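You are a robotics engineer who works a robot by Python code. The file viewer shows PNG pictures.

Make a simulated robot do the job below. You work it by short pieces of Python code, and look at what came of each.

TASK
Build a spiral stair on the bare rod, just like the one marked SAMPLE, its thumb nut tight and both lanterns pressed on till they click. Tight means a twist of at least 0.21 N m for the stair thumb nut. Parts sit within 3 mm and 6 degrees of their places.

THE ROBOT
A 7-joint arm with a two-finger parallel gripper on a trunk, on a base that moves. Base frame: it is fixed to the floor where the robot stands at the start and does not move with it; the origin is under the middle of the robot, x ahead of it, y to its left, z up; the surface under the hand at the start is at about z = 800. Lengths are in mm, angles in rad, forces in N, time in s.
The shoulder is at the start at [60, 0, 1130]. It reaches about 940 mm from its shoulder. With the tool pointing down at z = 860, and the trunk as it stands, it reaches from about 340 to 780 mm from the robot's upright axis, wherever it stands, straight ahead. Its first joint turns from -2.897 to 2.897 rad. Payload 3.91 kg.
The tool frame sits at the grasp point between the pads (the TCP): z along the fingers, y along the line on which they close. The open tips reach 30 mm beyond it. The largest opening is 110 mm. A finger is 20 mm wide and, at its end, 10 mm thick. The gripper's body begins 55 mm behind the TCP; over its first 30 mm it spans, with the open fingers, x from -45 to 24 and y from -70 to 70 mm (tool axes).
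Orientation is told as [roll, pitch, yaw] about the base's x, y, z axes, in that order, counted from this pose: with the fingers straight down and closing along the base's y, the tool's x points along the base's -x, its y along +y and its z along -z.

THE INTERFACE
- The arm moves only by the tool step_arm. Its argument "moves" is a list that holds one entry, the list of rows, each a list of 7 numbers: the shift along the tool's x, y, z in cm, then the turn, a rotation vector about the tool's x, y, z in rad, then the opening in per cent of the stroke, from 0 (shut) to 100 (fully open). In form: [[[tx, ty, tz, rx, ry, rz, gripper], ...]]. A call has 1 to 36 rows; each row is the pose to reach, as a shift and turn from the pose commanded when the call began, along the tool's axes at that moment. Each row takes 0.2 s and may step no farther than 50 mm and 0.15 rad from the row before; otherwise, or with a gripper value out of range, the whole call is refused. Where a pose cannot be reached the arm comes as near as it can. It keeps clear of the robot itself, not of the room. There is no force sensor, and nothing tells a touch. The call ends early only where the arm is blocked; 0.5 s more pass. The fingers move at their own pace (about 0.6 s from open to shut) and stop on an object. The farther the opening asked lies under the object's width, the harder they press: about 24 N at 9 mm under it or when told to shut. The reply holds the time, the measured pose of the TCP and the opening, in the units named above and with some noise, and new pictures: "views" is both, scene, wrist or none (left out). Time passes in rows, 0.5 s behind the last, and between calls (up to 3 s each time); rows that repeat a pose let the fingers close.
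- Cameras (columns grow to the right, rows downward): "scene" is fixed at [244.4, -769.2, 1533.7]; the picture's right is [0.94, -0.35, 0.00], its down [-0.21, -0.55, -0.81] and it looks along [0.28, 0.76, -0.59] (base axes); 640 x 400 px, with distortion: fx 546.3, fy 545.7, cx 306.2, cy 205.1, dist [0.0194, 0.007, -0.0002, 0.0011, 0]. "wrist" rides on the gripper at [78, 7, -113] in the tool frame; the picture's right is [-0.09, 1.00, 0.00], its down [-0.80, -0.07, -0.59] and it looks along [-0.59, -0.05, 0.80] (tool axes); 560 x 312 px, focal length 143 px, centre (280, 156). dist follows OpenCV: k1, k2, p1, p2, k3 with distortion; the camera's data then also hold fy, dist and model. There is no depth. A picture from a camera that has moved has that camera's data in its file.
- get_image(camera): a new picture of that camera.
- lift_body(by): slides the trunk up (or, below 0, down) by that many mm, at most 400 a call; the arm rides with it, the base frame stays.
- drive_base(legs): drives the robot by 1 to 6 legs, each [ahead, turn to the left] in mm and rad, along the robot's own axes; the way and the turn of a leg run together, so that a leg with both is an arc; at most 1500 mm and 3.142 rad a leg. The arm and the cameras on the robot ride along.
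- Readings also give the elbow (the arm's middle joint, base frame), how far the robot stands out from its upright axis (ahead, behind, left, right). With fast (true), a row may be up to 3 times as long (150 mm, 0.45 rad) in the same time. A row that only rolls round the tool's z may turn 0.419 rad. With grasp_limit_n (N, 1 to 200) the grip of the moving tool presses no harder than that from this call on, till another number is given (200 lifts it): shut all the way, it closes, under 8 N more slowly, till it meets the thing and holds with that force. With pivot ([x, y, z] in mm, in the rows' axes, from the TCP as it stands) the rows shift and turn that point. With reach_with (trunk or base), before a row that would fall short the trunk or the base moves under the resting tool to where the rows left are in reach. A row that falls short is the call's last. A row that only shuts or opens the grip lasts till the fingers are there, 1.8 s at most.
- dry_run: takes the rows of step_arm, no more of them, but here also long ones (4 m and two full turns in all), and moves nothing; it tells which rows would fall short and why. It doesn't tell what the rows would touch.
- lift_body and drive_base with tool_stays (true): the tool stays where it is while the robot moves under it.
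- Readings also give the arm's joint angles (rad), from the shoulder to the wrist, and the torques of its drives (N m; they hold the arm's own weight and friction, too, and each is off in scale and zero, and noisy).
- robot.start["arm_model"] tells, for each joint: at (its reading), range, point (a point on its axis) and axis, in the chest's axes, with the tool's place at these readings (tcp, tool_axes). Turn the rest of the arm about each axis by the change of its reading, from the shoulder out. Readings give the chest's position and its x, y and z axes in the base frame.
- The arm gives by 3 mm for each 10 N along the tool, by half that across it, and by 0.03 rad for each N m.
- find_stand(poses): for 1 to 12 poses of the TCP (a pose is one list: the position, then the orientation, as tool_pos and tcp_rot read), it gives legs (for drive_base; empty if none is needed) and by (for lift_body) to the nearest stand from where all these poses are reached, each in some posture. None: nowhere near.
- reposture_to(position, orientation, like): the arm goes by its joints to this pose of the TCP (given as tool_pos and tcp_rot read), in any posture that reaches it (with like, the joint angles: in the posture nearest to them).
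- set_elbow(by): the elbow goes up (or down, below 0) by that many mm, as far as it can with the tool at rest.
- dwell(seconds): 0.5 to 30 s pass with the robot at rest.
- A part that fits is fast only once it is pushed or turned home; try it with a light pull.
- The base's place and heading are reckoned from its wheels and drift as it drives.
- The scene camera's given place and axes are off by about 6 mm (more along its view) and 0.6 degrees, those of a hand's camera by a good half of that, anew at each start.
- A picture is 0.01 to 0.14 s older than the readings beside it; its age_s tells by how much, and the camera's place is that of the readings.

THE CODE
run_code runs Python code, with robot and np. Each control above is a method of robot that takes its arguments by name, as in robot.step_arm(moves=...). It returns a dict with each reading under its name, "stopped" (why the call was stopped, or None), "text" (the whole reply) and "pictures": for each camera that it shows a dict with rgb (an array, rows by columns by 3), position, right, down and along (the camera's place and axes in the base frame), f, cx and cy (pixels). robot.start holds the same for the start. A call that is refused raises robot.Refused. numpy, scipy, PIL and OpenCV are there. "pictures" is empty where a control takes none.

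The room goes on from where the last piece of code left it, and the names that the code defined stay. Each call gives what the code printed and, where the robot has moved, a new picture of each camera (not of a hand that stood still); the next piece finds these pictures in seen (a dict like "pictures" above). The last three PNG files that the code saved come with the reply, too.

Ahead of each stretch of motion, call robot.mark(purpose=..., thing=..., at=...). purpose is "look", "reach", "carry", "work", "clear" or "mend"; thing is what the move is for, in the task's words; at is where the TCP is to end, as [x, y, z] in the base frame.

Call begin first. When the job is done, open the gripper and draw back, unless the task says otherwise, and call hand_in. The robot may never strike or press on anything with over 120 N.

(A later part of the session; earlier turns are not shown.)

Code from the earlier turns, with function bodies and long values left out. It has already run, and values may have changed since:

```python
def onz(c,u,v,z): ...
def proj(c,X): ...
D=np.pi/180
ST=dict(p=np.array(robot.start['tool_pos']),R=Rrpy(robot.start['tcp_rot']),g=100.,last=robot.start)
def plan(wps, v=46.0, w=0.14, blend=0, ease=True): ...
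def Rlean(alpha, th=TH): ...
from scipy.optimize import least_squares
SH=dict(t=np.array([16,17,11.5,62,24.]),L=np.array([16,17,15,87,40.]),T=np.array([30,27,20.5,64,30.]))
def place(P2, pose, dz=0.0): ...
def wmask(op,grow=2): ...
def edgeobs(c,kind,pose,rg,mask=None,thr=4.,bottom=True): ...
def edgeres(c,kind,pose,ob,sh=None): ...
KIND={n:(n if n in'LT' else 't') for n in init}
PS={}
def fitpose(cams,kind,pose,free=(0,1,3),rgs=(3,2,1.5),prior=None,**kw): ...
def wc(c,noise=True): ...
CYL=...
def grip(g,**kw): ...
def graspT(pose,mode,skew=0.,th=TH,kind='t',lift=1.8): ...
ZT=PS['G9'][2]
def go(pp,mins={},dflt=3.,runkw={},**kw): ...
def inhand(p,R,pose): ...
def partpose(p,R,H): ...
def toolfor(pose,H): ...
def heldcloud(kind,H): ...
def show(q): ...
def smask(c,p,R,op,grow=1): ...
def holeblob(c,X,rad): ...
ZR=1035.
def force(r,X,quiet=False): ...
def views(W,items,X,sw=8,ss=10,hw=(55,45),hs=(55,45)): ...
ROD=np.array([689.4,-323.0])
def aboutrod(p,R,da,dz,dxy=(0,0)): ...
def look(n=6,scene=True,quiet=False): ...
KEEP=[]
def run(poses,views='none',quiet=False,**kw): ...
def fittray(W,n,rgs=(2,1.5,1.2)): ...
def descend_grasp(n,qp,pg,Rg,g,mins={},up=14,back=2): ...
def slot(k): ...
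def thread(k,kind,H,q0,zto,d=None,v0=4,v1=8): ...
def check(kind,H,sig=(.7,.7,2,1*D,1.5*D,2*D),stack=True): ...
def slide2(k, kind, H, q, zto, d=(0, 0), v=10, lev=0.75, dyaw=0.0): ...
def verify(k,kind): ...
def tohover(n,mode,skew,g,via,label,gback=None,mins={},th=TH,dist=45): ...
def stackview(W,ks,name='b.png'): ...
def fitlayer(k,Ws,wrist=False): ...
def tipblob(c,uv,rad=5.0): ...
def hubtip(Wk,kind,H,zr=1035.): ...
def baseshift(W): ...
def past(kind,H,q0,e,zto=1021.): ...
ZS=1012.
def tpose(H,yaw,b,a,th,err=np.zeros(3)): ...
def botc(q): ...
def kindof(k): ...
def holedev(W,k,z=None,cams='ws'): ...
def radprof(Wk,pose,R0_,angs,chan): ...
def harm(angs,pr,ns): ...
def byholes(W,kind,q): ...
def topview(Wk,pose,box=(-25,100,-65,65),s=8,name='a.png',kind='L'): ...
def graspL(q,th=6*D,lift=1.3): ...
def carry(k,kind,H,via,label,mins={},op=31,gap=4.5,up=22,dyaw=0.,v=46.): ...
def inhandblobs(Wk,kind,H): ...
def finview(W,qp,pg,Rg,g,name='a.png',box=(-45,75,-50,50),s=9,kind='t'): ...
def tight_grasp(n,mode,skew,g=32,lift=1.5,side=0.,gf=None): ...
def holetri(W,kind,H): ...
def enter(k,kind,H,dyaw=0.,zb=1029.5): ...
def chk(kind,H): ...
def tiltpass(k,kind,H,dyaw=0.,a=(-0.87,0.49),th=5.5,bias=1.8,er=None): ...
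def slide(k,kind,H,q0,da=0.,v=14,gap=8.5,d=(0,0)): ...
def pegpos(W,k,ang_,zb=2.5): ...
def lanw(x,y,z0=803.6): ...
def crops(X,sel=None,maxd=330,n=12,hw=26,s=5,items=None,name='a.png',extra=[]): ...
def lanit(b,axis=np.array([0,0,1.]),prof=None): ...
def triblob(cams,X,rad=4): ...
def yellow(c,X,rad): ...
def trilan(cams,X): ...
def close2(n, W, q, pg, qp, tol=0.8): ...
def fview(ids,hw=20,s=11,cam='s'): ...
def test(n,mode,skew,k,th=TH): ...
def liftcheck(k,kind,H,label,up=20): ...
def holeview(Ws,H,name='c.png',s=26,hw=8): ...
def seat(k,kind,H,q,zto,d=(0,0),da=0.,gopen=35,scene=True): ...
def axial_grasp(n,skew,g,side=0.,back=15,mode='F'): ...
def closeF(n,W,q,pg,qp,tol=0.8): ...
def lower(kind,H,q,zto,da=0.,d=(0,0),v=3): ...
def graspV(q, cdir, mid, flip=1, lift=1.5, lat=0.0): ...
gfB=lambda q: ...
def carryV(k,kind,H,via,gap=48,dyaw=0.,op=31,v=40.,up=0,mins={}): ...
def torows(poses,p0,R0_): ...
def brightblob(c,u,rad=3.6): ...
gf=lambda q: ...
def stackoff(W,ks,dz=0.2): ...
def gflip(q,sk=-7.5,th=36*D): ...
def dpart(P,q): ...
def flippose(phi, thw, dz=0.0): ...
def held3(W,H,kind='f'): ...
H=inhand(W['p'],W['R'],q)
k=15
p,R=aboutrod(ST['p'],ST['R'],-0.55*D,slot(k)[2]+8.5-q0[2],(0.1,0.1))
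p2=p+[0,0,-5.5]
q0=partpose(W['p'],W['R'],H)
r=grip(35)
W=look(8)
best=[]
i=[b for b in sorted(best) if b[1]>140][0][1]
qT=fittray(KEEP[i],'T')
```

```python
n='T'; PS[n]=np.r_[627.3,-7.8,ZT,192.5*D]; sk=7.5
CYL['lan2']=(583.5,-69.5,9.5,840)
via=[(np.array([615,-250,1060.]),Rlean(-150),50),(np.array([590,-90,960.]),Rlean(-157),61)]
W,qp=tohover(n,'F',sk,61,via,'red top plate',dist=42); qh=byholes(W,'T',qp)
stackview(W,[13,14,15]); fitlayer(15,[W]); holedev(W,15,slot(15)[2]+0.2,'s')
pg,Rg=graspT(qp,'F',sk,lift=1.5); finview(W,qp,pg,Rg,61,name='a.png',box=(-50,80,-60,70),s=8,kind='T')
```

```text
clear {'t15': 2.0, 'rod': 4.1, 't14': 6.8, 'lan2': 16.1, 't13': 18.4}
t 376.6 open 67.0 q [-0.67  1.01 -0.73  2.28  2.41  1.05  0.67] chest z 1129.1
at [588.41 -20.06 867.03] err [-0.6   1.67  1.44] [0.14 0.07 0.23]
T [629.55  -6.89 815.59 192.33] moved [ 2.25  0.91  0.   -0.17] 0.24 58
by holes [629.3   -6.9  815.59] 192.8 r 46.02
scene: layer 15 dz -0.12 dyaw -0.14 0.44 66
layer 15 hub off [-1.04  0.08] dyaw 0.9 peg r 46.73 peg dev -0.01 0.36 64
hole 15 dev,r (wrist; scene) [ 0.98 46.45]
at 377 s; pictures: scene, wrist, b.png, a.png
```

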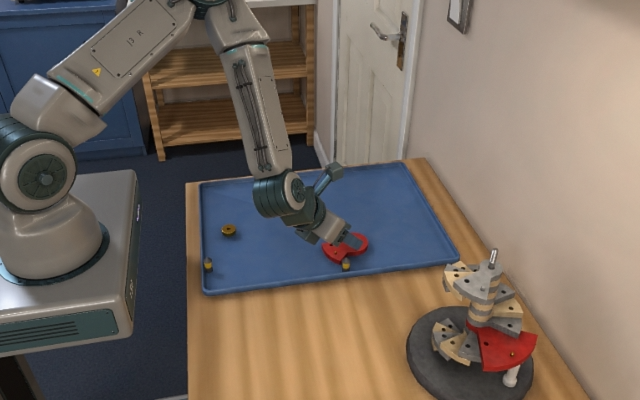

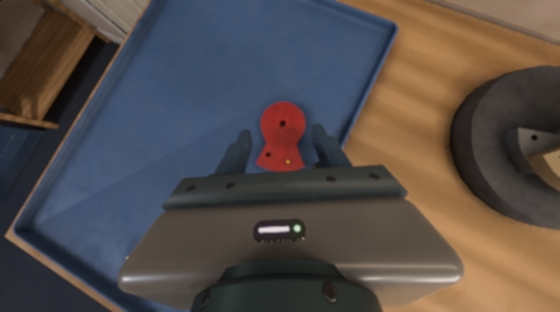

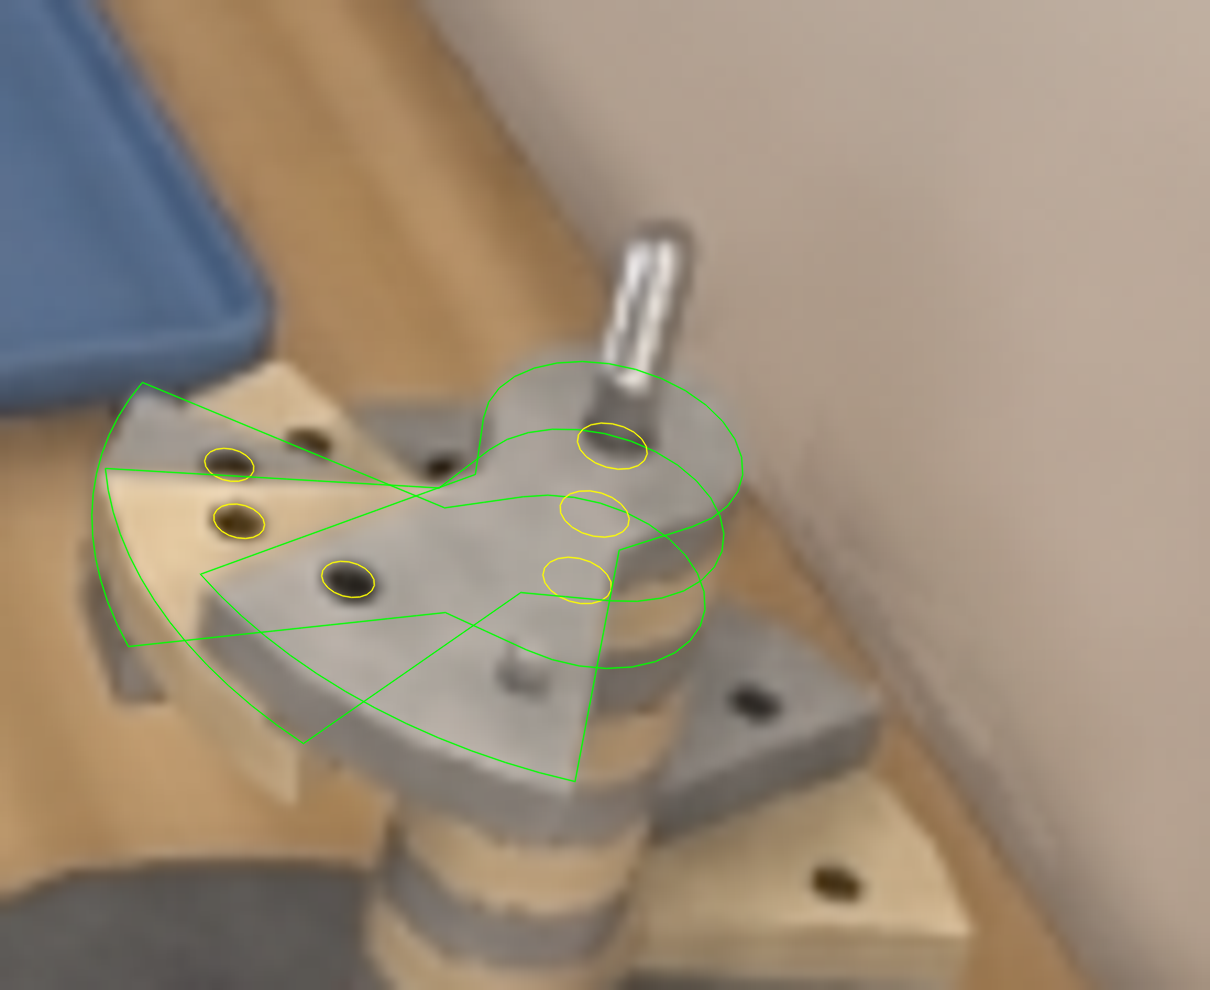

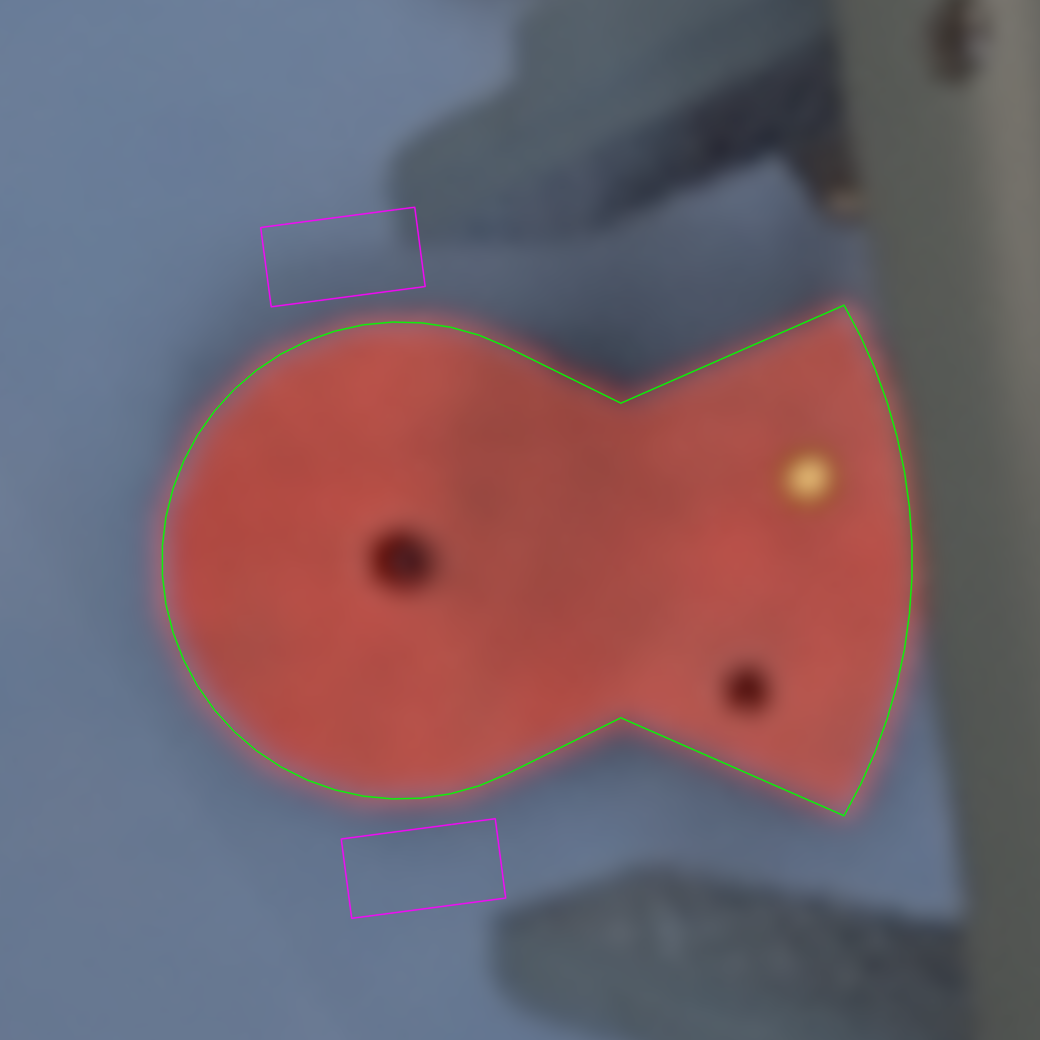

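```python
qp=(qp+qh)/2; pg,Rg=graspT(qp,'F',sk,lift=1.5); ST['err']=ST['err']*[0.7,0.7,0.6]
W,q=descend_grasp(n,qp,pg,Rg,61,back=9,up=12); force(ST['last'],pg)
finview(W,q,W['p'],W['R'],W['op']/1.1,box=(-50,80,-60,70),s=8,kind='T')
```

```text
clear {'floor': 1.4, 'T': 3.6, 'lan2': 16.6}
t 378.0 open 66.9 q [-0.65  1.09 -0.67  2.16  2.47  1.    0.7 ] chest z 1129.1
at [616.92 -11.23 834.56] err [-1.05  1.17  1.35] [ 0.23  0.09 -0.13]
off target [-0.63 -0.    0.49]
T [630.    -7.25 815.59 192.52] moved [ 0.57 -0.36  0.   -0.04] 0.23 34
F on hand [-1.4 -0.6  2.7] dtau [-0.51  1.12  0.54 -0.26 -0.03 -0.05  0.02]
at 378 s; pictures: scene, wrist, a.png
```

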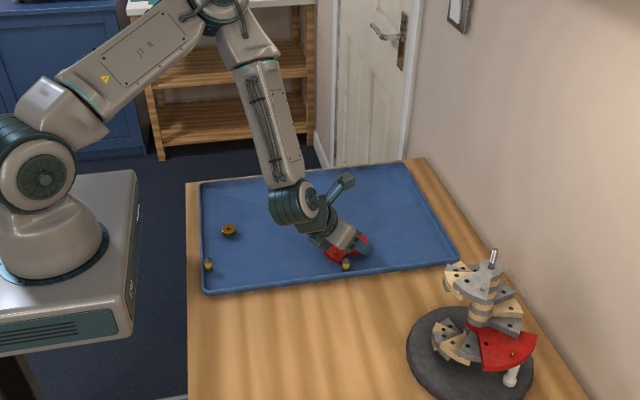

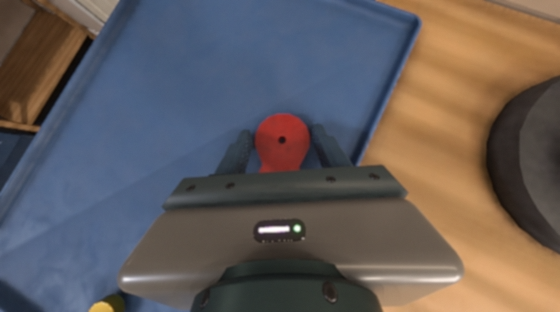

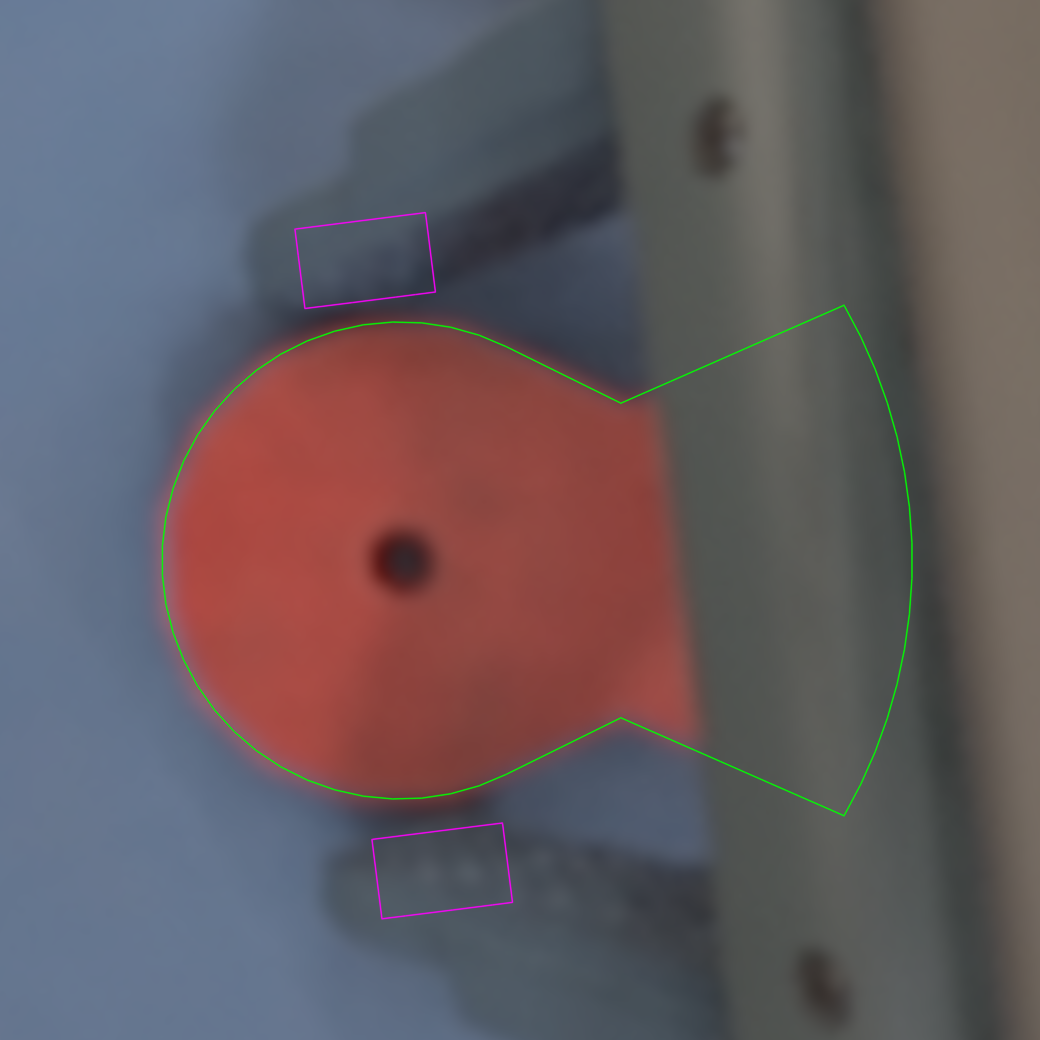

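```python
Wo=W; qo=q.copy(); d=(pg+np.r_[q[:2]-qp[:2],0])-W['p']; d[2]=-0.4; p=ST['p']+d
r=run([(p,ST['R'],ST['g']),(p,ST['R'],0)]); W=look(8); c=wc(W)
qf,e,nn=fitpose([(c,wmask(W['op'],1))],'T',qo,rgs=(2,1.5,1.2),thr=2.5); A=onz(c,*holeblob(c,qf[:3],5.2),ZT); print(show(qo),show(qf),e,nn,A.round(2))
cs=wc(W['scene']); qs,e,nn=fitpose([(cs,smask(cs,W['p'],W['R'],W['op']))],'T',qf,free=(3,),rgs=(2,1.5,1.2),thr=3); cs0=wc(Wo['scene']); qs0,e,nn=fitpose([(cs0,smask(cs0,Wo['p'],Wo['R'],Wo['op']))],'T',qo,free=(3,),rgs=(2,1.5,1.2),thr=3); print('scene yaw',qs0[3]/D,qs[3]/D,nn)
q=np.r_[(qf[:2]+A[:2])/2,ZT,qp[3]+(qf[3]-qo[3])]; H=inhand(W['p'],W['R'],q); print(H[1].round(2),'skew',((np.arctan2(-W['R'][1,2],-W['R'][0,2])-q[3])/D+180)%360-180); op=W['op']; WT0=W
del PS['T']; k=16
robot.mark(purpose='carry',thing='red top plate',at=list(map(float,toolfor(slot(k),H)[0])))
r=go(plan([(ST['p']+[3,2,20],ST['R'],0,10)],blend=1),{'floor':0.5},op=op,extra=heldcloud('T',H)); W=look(8); qq=partpose(W['p'],W['R'],H); print(W['op'],inhandblobs(WT0,'T',H)[:2],inhandblobs(W,'T',H)[:2])
views(W,[('T',qq)],place(np.array([[15.,0]]),qq)[0],hw=(55,45),hs=(40,30),ss=14,sw=9)
```

```text
t 379.1 open 58.4 q [-0.65  1.09 -0.67  2.16  2.47  1.01  0.69] chest z 1129.1
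at [618.22 -11.25 834.26] err [-0.95  1.51  1.45] [ 0.26 -0.12 -0.16]
[630.    -7.25 815.59 192.52] [630.62  -7.13 815.59 192.16] 0.17592377313433274 27 [630.5   -6.98 815.59]
scene yaw 192.5200829801 192.1576852048009 13
[-2.9   0.22 22.58] skew 7.532011366832876
clear {'floor': 1.6, 'lan2': 8.5}
t 380.3 open 58.4 q [-0.67  1.05 -0.7   2.17  2.43  0.98  0.73] chest z 1128.9
at [622.49  -9.22 852.3 ] err [ 0.31  1.54 -0.51] [ 0.27 -0.1  -0.13]
58.4 [-0.12  0.05] [-0.08  0.2 ]
at 380 s; pictures: scene, wrist, a.png, b.png
```

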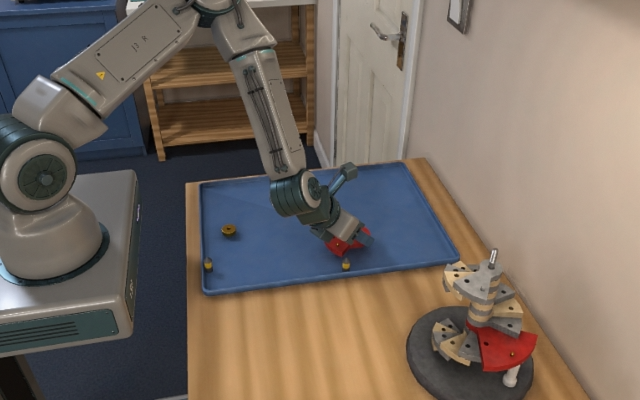

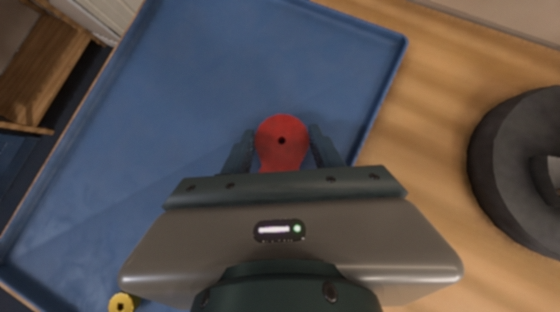

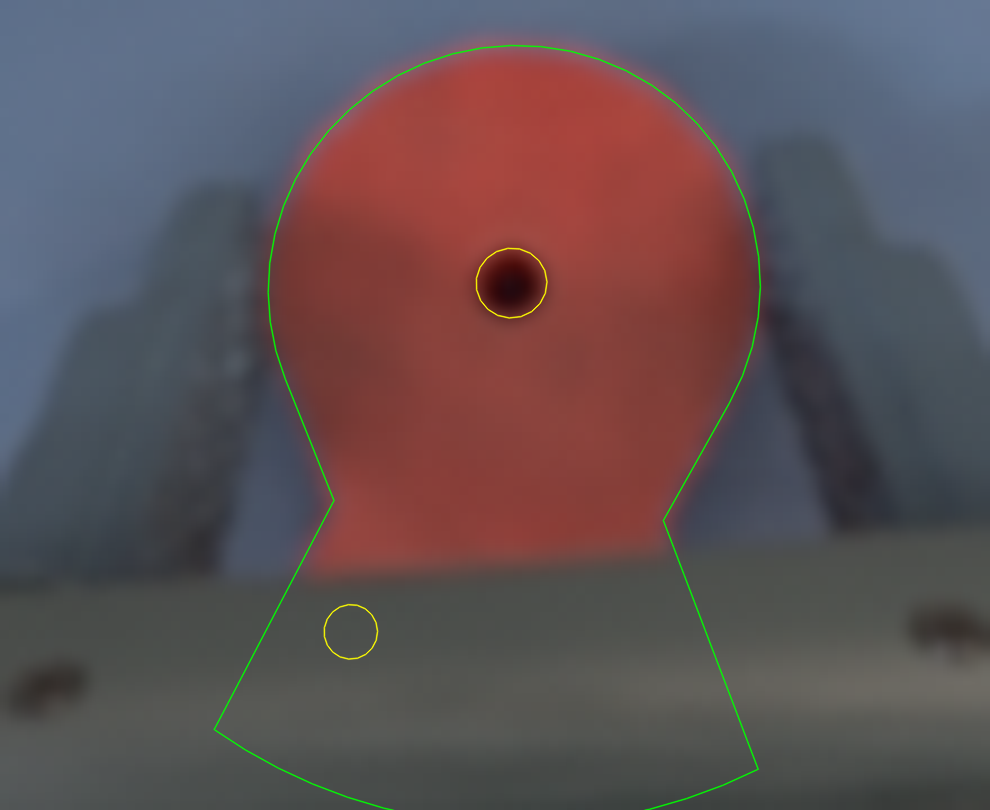

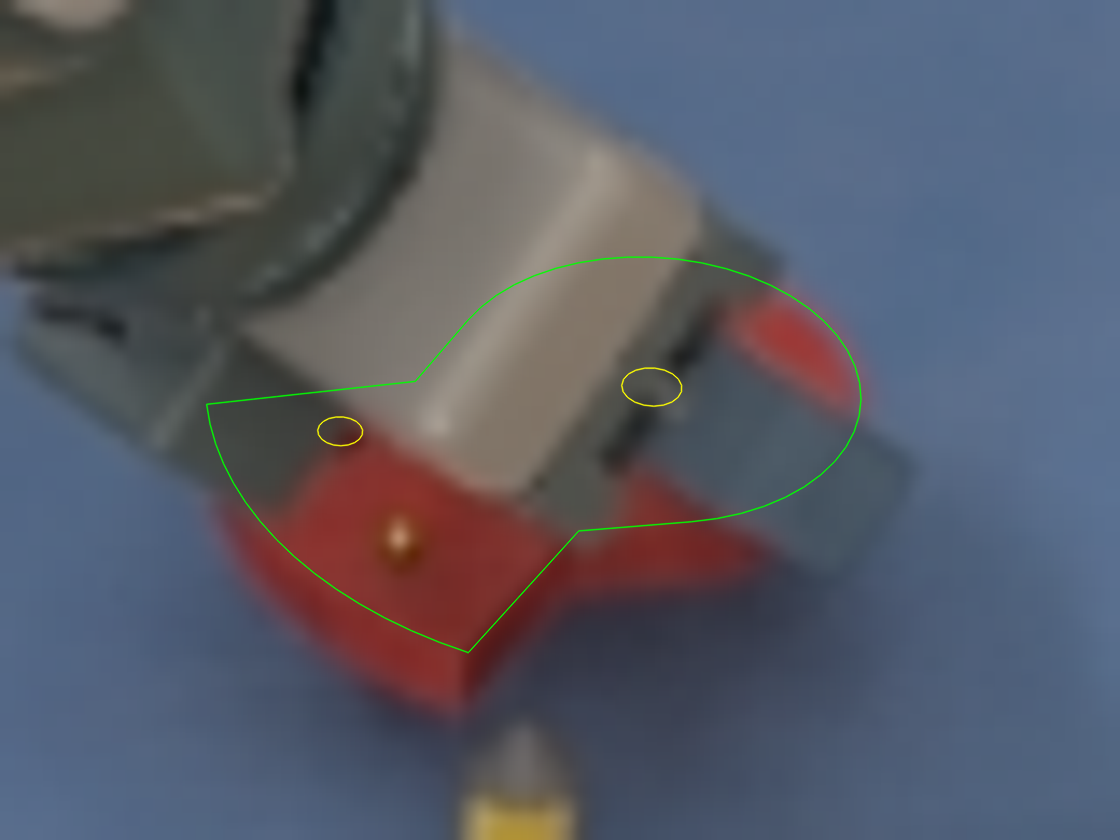

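```python
RO=np.array([-0.1,0.3]); dy=0.
via=[(np.array([662,0,885.]),Rlean(-157),0,20),(np.array([672,-95,985.]),Rlean(-140),0),(np.array([678,-215,1085.]),Rlean(-120),0)]
W,q0=carry(k,'T',H,via,'red top plate',dyaw=dy,up=0,gap=5,v=30,op=58.4)
print(W['op'],inhandblobs(W,'T',H)); holeview([W],H)
views(W,[('T',q0),('t',slot(15))],place(np.array([[20.,0]]),q0)[0])
```

```text
held-rod 21.8 rows 20
clear {'lan2': 11.9}
t 384.7 open 58.3 q [ 0.26  1.16 -0.8   0.81  1.33  1.82  0.97] chest z 1128.7
at [ 684.01 -333.6  1070.22] err [-0.57  1.71  0.15] [-0.15 -0.04  0.17]
by H [ 688.81 -321.53 1051.52  241.87    0.11   -0.11]
58.3 [-0.94 -0.92 -0.1  -3.28]
px per mm: +x [19.7 -9.1] +y [ -9.  -19.3]
at 385 s; pictures: scene, wrist, c.png, a.png, b.png
```

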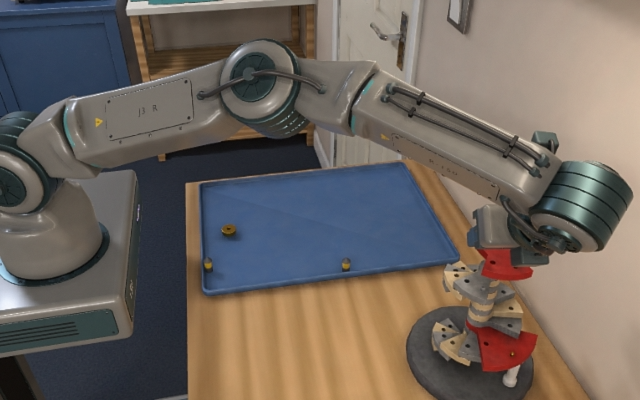

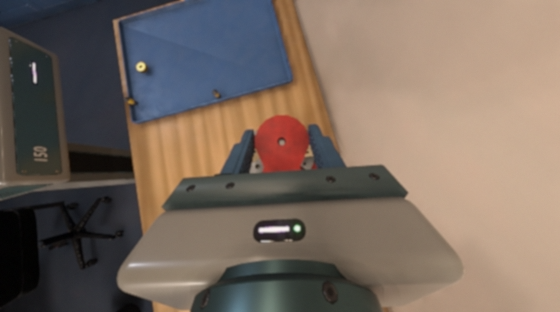

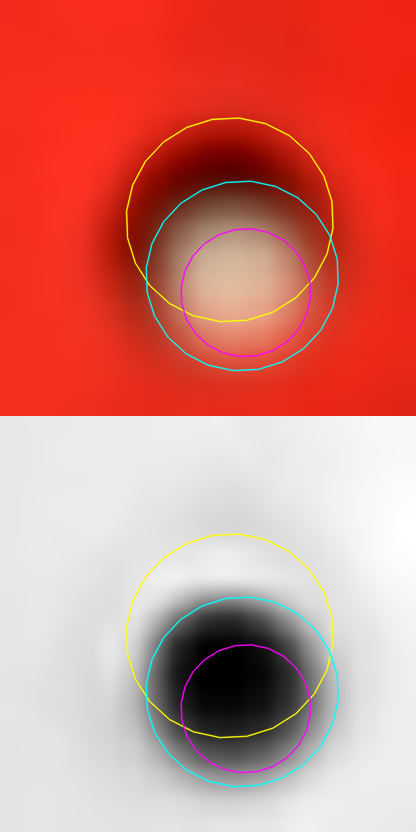

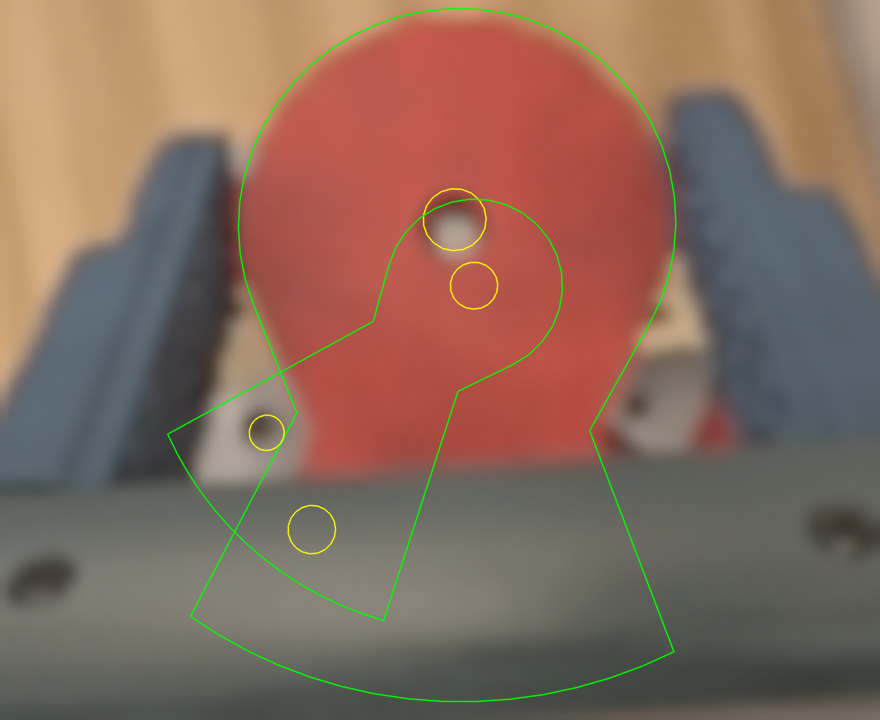

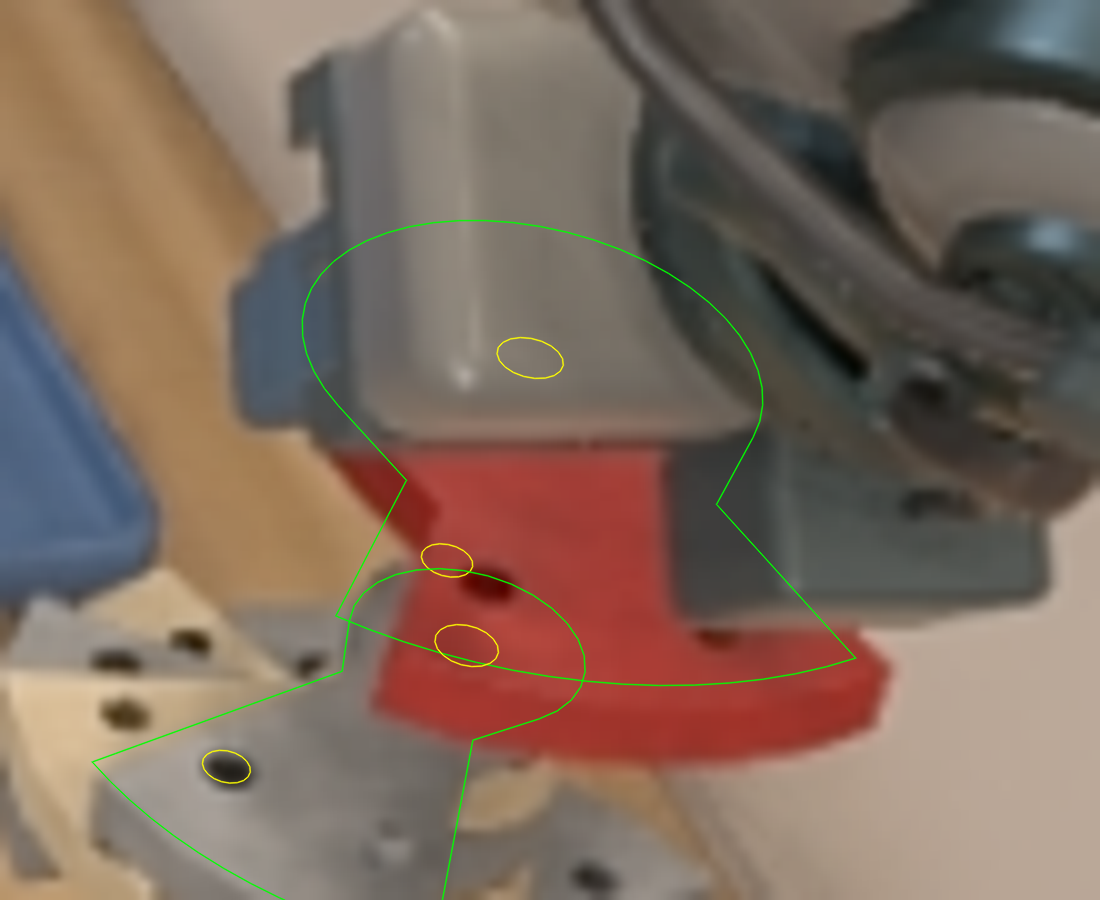

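```python
W=look(10); cw=wc(W); cs=wc(W['scene'])
def redmask_fit(W,q,free=(0,1,2,3,4,5),sig=(3,3,1.2,8*D,2*D,3*D),useS=True):
    cw=wc(W); cs=wc(W['scene']); q0_=q.copy(); free=list(free)
    Xh=lambda q:place(np.array([[46*np.cos(-21*D),46*np.sin(-21*D)]]),q)[0]
    us=holeblob(cs,Xh(q),3.4) if useS else None; mw=wmask(W['op'],1); ms=smask(cs,W['p'],W['R'],W['op'])
    for rg in(2.5,2,1.5,1.2):
        ow=edgeobs(cw,'T',q,rg,mw,thr=3); os_=edgeobs(cs,'T',q,rg,ms,thr=3) if useS else []
        def f(x):
            qq=q.copy(); qq[free]=x; r_=[edgeres(cw,'T',qq,ow),0.25*((qq-q0_)/sig)[free]]
            if useS: r_+=[1.5*(proj(cs,Xh(qq))[0]-us)]+([0.7*edgeres(cs,'T',qq,os_)] if len(os_) else [])
            return np.concatenate(r_)
        s=least_squares(f,q[free],loss='soft_l1',f_scale=0.25); q=q.copy(); q[free]=s.x
    print(show(q),len(ow),len(os_),np.sqrt(np.mean(s.fun**2)).round(2)); return q
qg=q0.copy(); qg[3]+=6*D; qg[:2]+=[-0.3,-0.8]
q1=redmask_fit(W,qg)
views(W,[('T',q1)],place(np.array([[20.,0]]),q1)[0],sw=9,ss=11); print(W['op'])
```

```text
at [ 684.01 -333.6  1070.22] err [-0.57  1.71  0.15] [-0.15 -0.04  0.17]
[ 688.46 -322.23 1050.07  248.53   -0.89    0.19] 24 29 0.21
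58.3
at 385 s; pictures: a.png, b.png
```

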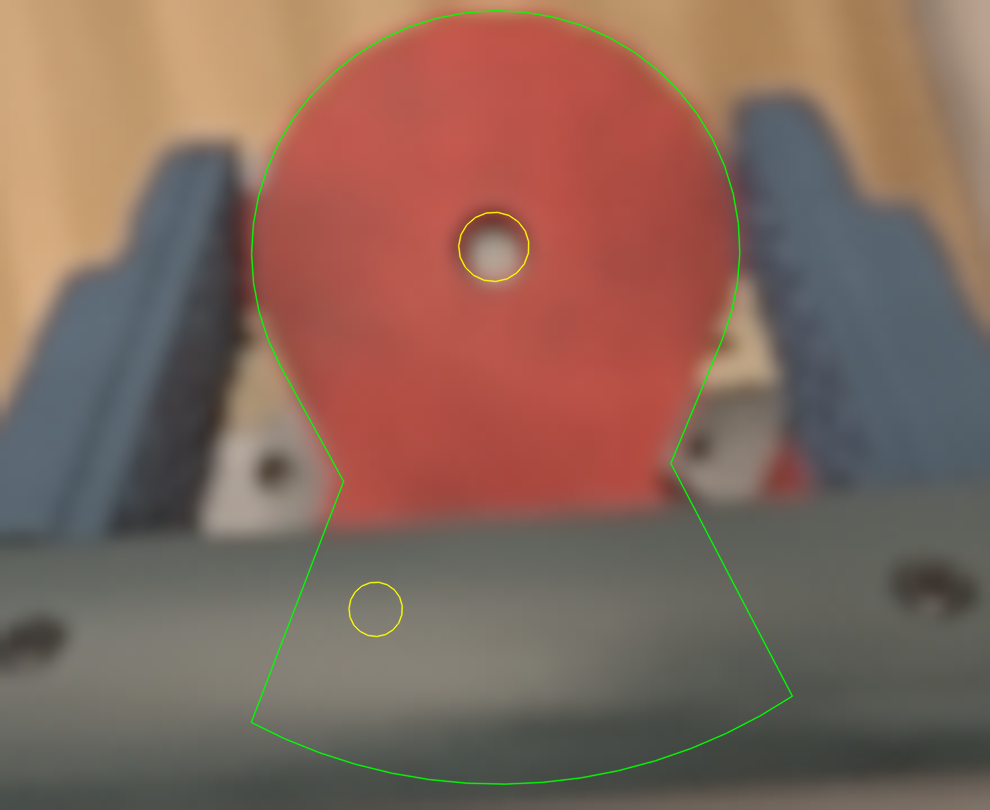

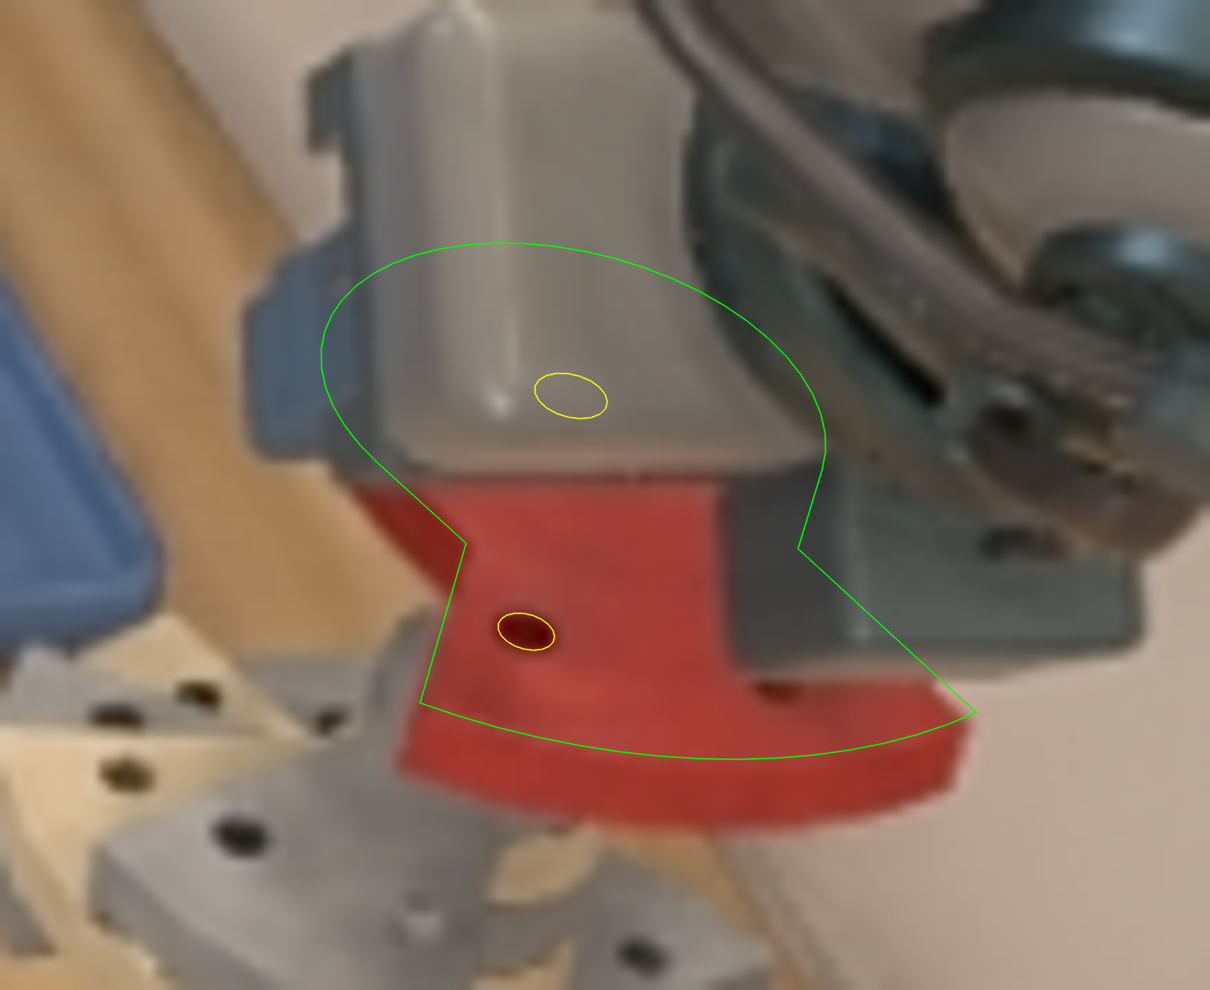

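```python
q1[4]*=0.4; q1[2]+=0.3; H=inhand(W['p'],W['R'],q1); q0=q1; print(H[1].round(2))
holeview([W],H,s=30); print('commanded bottom',(botc(partpose(ST['p'],ST['R'],H))-np.r_[ROD,ZS]).round(2))
u=proj(cw,q1[:3])[0].astype(int); print(np.round(cw['rgb'][u[1]-5:u[1]+7,u[0]-5:u[0]+7,1]).astype(int)); print(proj(cw,np.r_[botc(q1)[:2],1035])[0]-u+5,proj(cw,q1[:3])[0]-u+5)
```

```text
[-4.25  0.14 22.92]
px per mm: +x [ 22.7 -10.5] +y [-10.4 -22.3]
commanded bottom [-0.42 -0.8  26.25]
[[ 64  63  63  61  59  58  58  60  61  61  59  58]
 [ 64  64  59  52  46  43  44  51  58  61  61  59]
 [ 64  60  50  42  38  37  38  42  51  58  62  60]
 [ 64  56  45  47  57  64  62  55  50  55  60  61]
 [ 62  50  47  66  89 101 100  86  66  56  60  62]
 [ 61  50  53  83 115 127 126 115  86  63  60  62]
 [ 63  55  59  93 126 137 136 126  98  70  62  62]
 [ 64  60  63  91 123 135 134 124  99  73  64  61]
 [ 65  63  64  80 106 120 120 109  88  69  63  61]
 [ 64  64  63  69  83  93  94  86  73  64  61  60]
 [ 64  63  62  63  66  70  70  67  63  61  60  59]
 [ 63  62  61  61  61  61  62  61  60  60  59  58]]
[6.3652291  7.92244501] [5.85358877 5.36241981]
at 385 s; pictures: c.png
```

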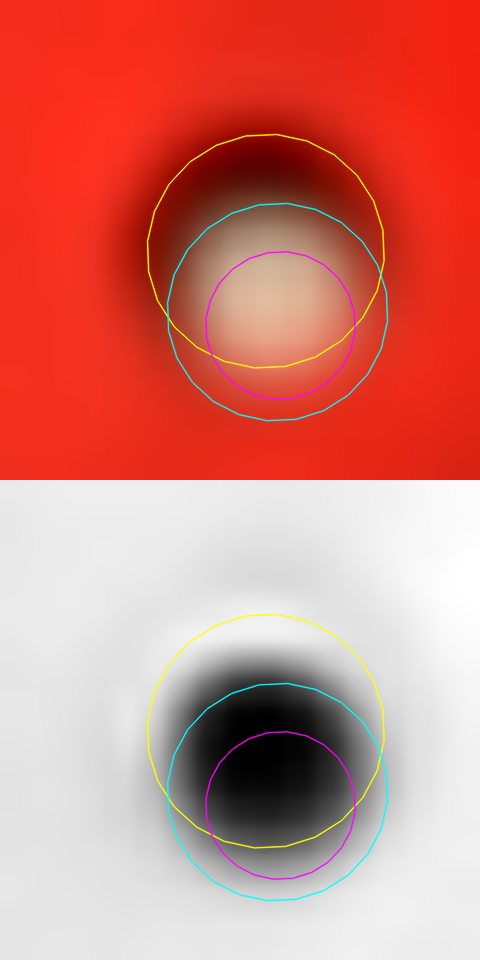

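```python
yw=slot(k)[3]; a=np.array([1.,0]); er=np.array([-0.15,0.3,0.3])
w=[(*tpose(H,yw,np.r_[ROD,z],a,0,er),0,v) for z,v in((ZR+2.2,2),(1031.,2.5))]
r=go(plan(w,blend=0.6,w=0.04),op=58.3,off=ST['err']); W=look(); q0=partpose(W['p'],W['R'],H); print(show(q0),(botc(q0)-np.r_[ROD,ZS]).round(2)); F=force(r,q0[:3]); holeview([W],H,s=30)
q1=redmask_fit(W,q0); views(W,[('T',q0),('t',slot(15))],place(np.array([[20.,0]]),q0)[0],sw=9,ss=11)
```

```text
clear {}
t 386.6 open 58.3 q [ 0.21  1.11 -0.81  0.96  1.35  1.72  0.97] chest z 1128.7
at [ 683.62 -332.69 1062.84] err [-0.08  1.26  0.25] [-0.12 -0.05  0.16]
[ 689.46 -322.07 1042.93  241.86    0.1    -0.09] [ 0.07  0.9  18.93]
F on hand [ 0.2 -0.2 -0.5] dtau [ 0.11  0.05  0.04 -0.43  0.07  0.13  0.05]
px per mm: +x [ 22.3 -13.6] +y [-13.6 -21.9]
[ 689.54 -321.87 1041.99  241.37   -0.67    0.27] 27 27 0.23
at 387 s; pictures: scene, wrist, c.png, a.png, b.png
```

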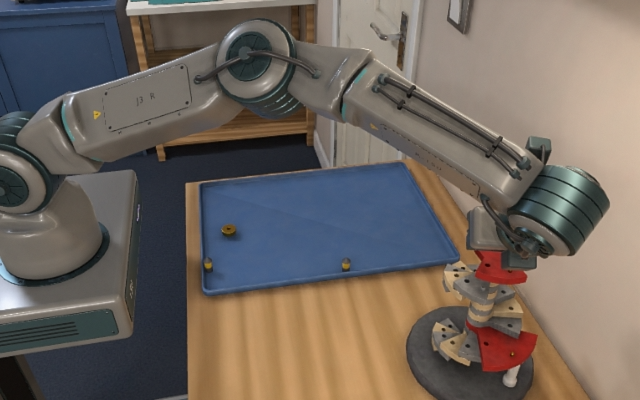

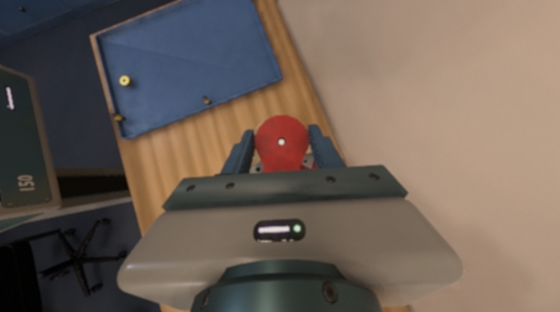

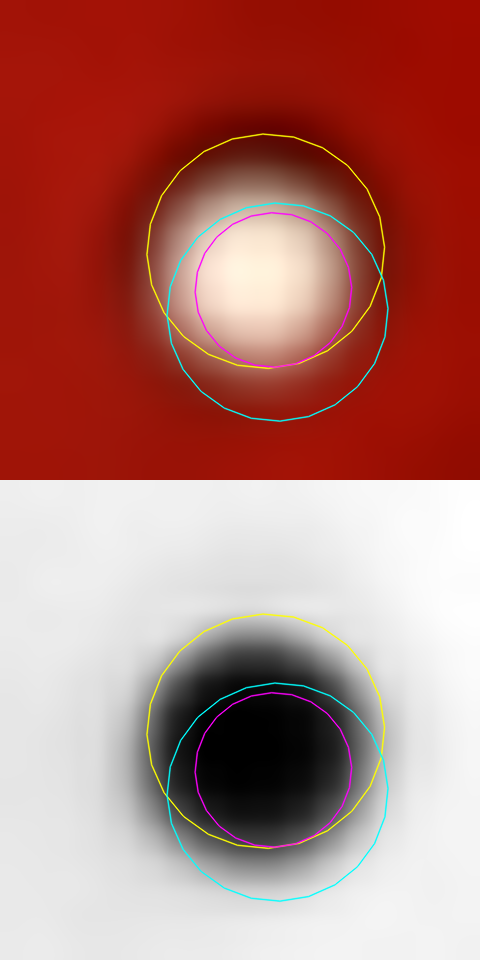

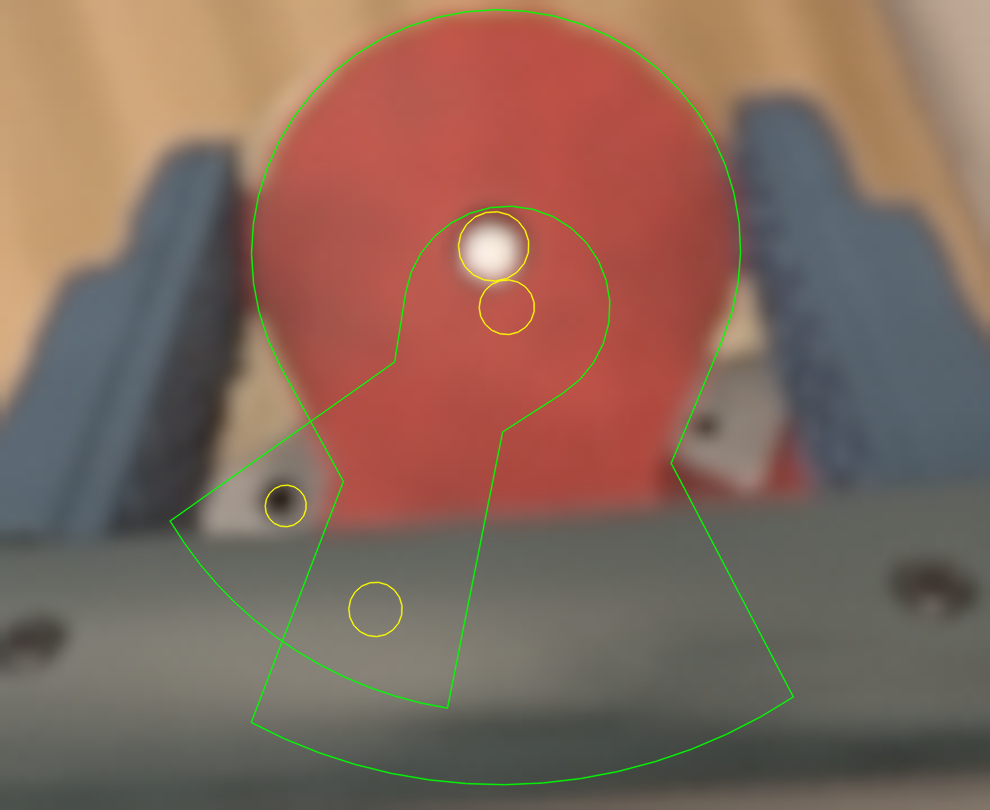

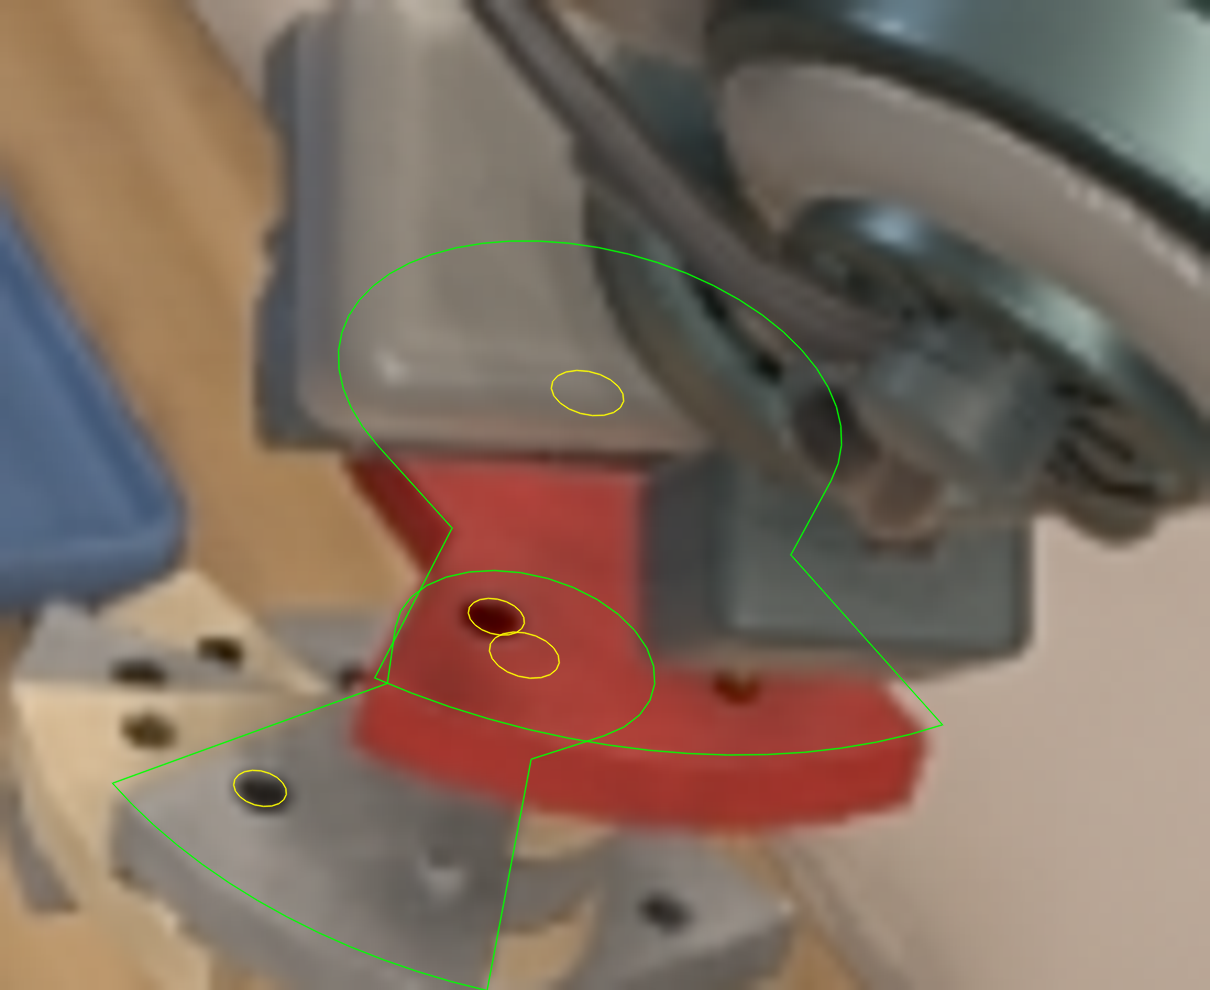

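```python
pegpos(W,15,15); holedev(W,16,q0[2]-0.6,'s')
cs=wc(W['scene']); X=place(np.array([[46*np.cos(15*D),46*np.sin(15*D)]]),slot(15))[0]; print('px per deg',(proj(cs,aboutrod(X,np.eye(3),D,0)[0])-proj(cs,X)).round(2)*30)
H=inhand(W['p'],W['R'],np.r_[q0[:2]+[0.03,0.1],q0[2]-0.5,q0[3]-0.45*D,-0.2*D,0.1*D]); RO=np.array([0.,0.])
yw=slot(k)[3]; a=np.array([0.87,-0.49]); er=np.array([0.05,-0.15,0.3]); C=ROD
w=[(*tpose(H,yw,np.r_[C+1.8*a,ZS+4.5],a,5.5*D,er),0,5),(*tpose(H,yw,np.r_[C+1.8*a,ZS-3.0],a,5.5*D,er),0,3),
   (*tpose(H,yw,np.r_[C+0.3*a,ZS-3.4],a,2.5*D,er),0,1.5),(*tpose(H,yw,np.r_[C,ZS-4.0],a,0,er),0,1.5)]
r=go(plan(w,blend=0.6,w=0.05),{'t15':1},op=58.3,off=ST['err']); W=look(); q0=partpose(W['p'],W['R'],H); print(show(q0),(botc(q0)-np.r_[ROD,ZS]).round(2)); F=force(r,q0[:3])
q1=redmask_fit(W,q0); holedev(W,16,q0[2],'s'); views(W,[('T',q0),('t',slot(15))],place(np.array([[20.,0]]),q0)[0],sw=9,ss=11)
```

```text
hole 16 dev,r (wrist; scene) [-1.26 45.36]
px per deg [[18.  6.]]
clear {'t15': 17.5}
t 389.0 open 58.3 q [ 0.2   1.14 -0.82  0.98  1.37  1.71  0.93] chest z 1130.5
at [ 684.11 -333.1  1040.84] err [0.61 0.43 0.71] [ 0.11 -0.09 -0.01]
[ 690.   -322.38 1020.44  241.69    0.02    0.14] [ 0.61  0.64 -3.56]
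F on hand [-0.1  0.6 -0.7] dtau [ 0.42 -0.81  0.08 -0.04  0.04 -0.09 -0.  ]
[ 689.64 -321.93 1019.56  241.      1.39   -0.43] 27 15 0.17
hole 16 dev,r (wrist; scene) [-1.3  46.28]
at 389 s; pictures: scene, wrist, c.png, a.png, b.png
```

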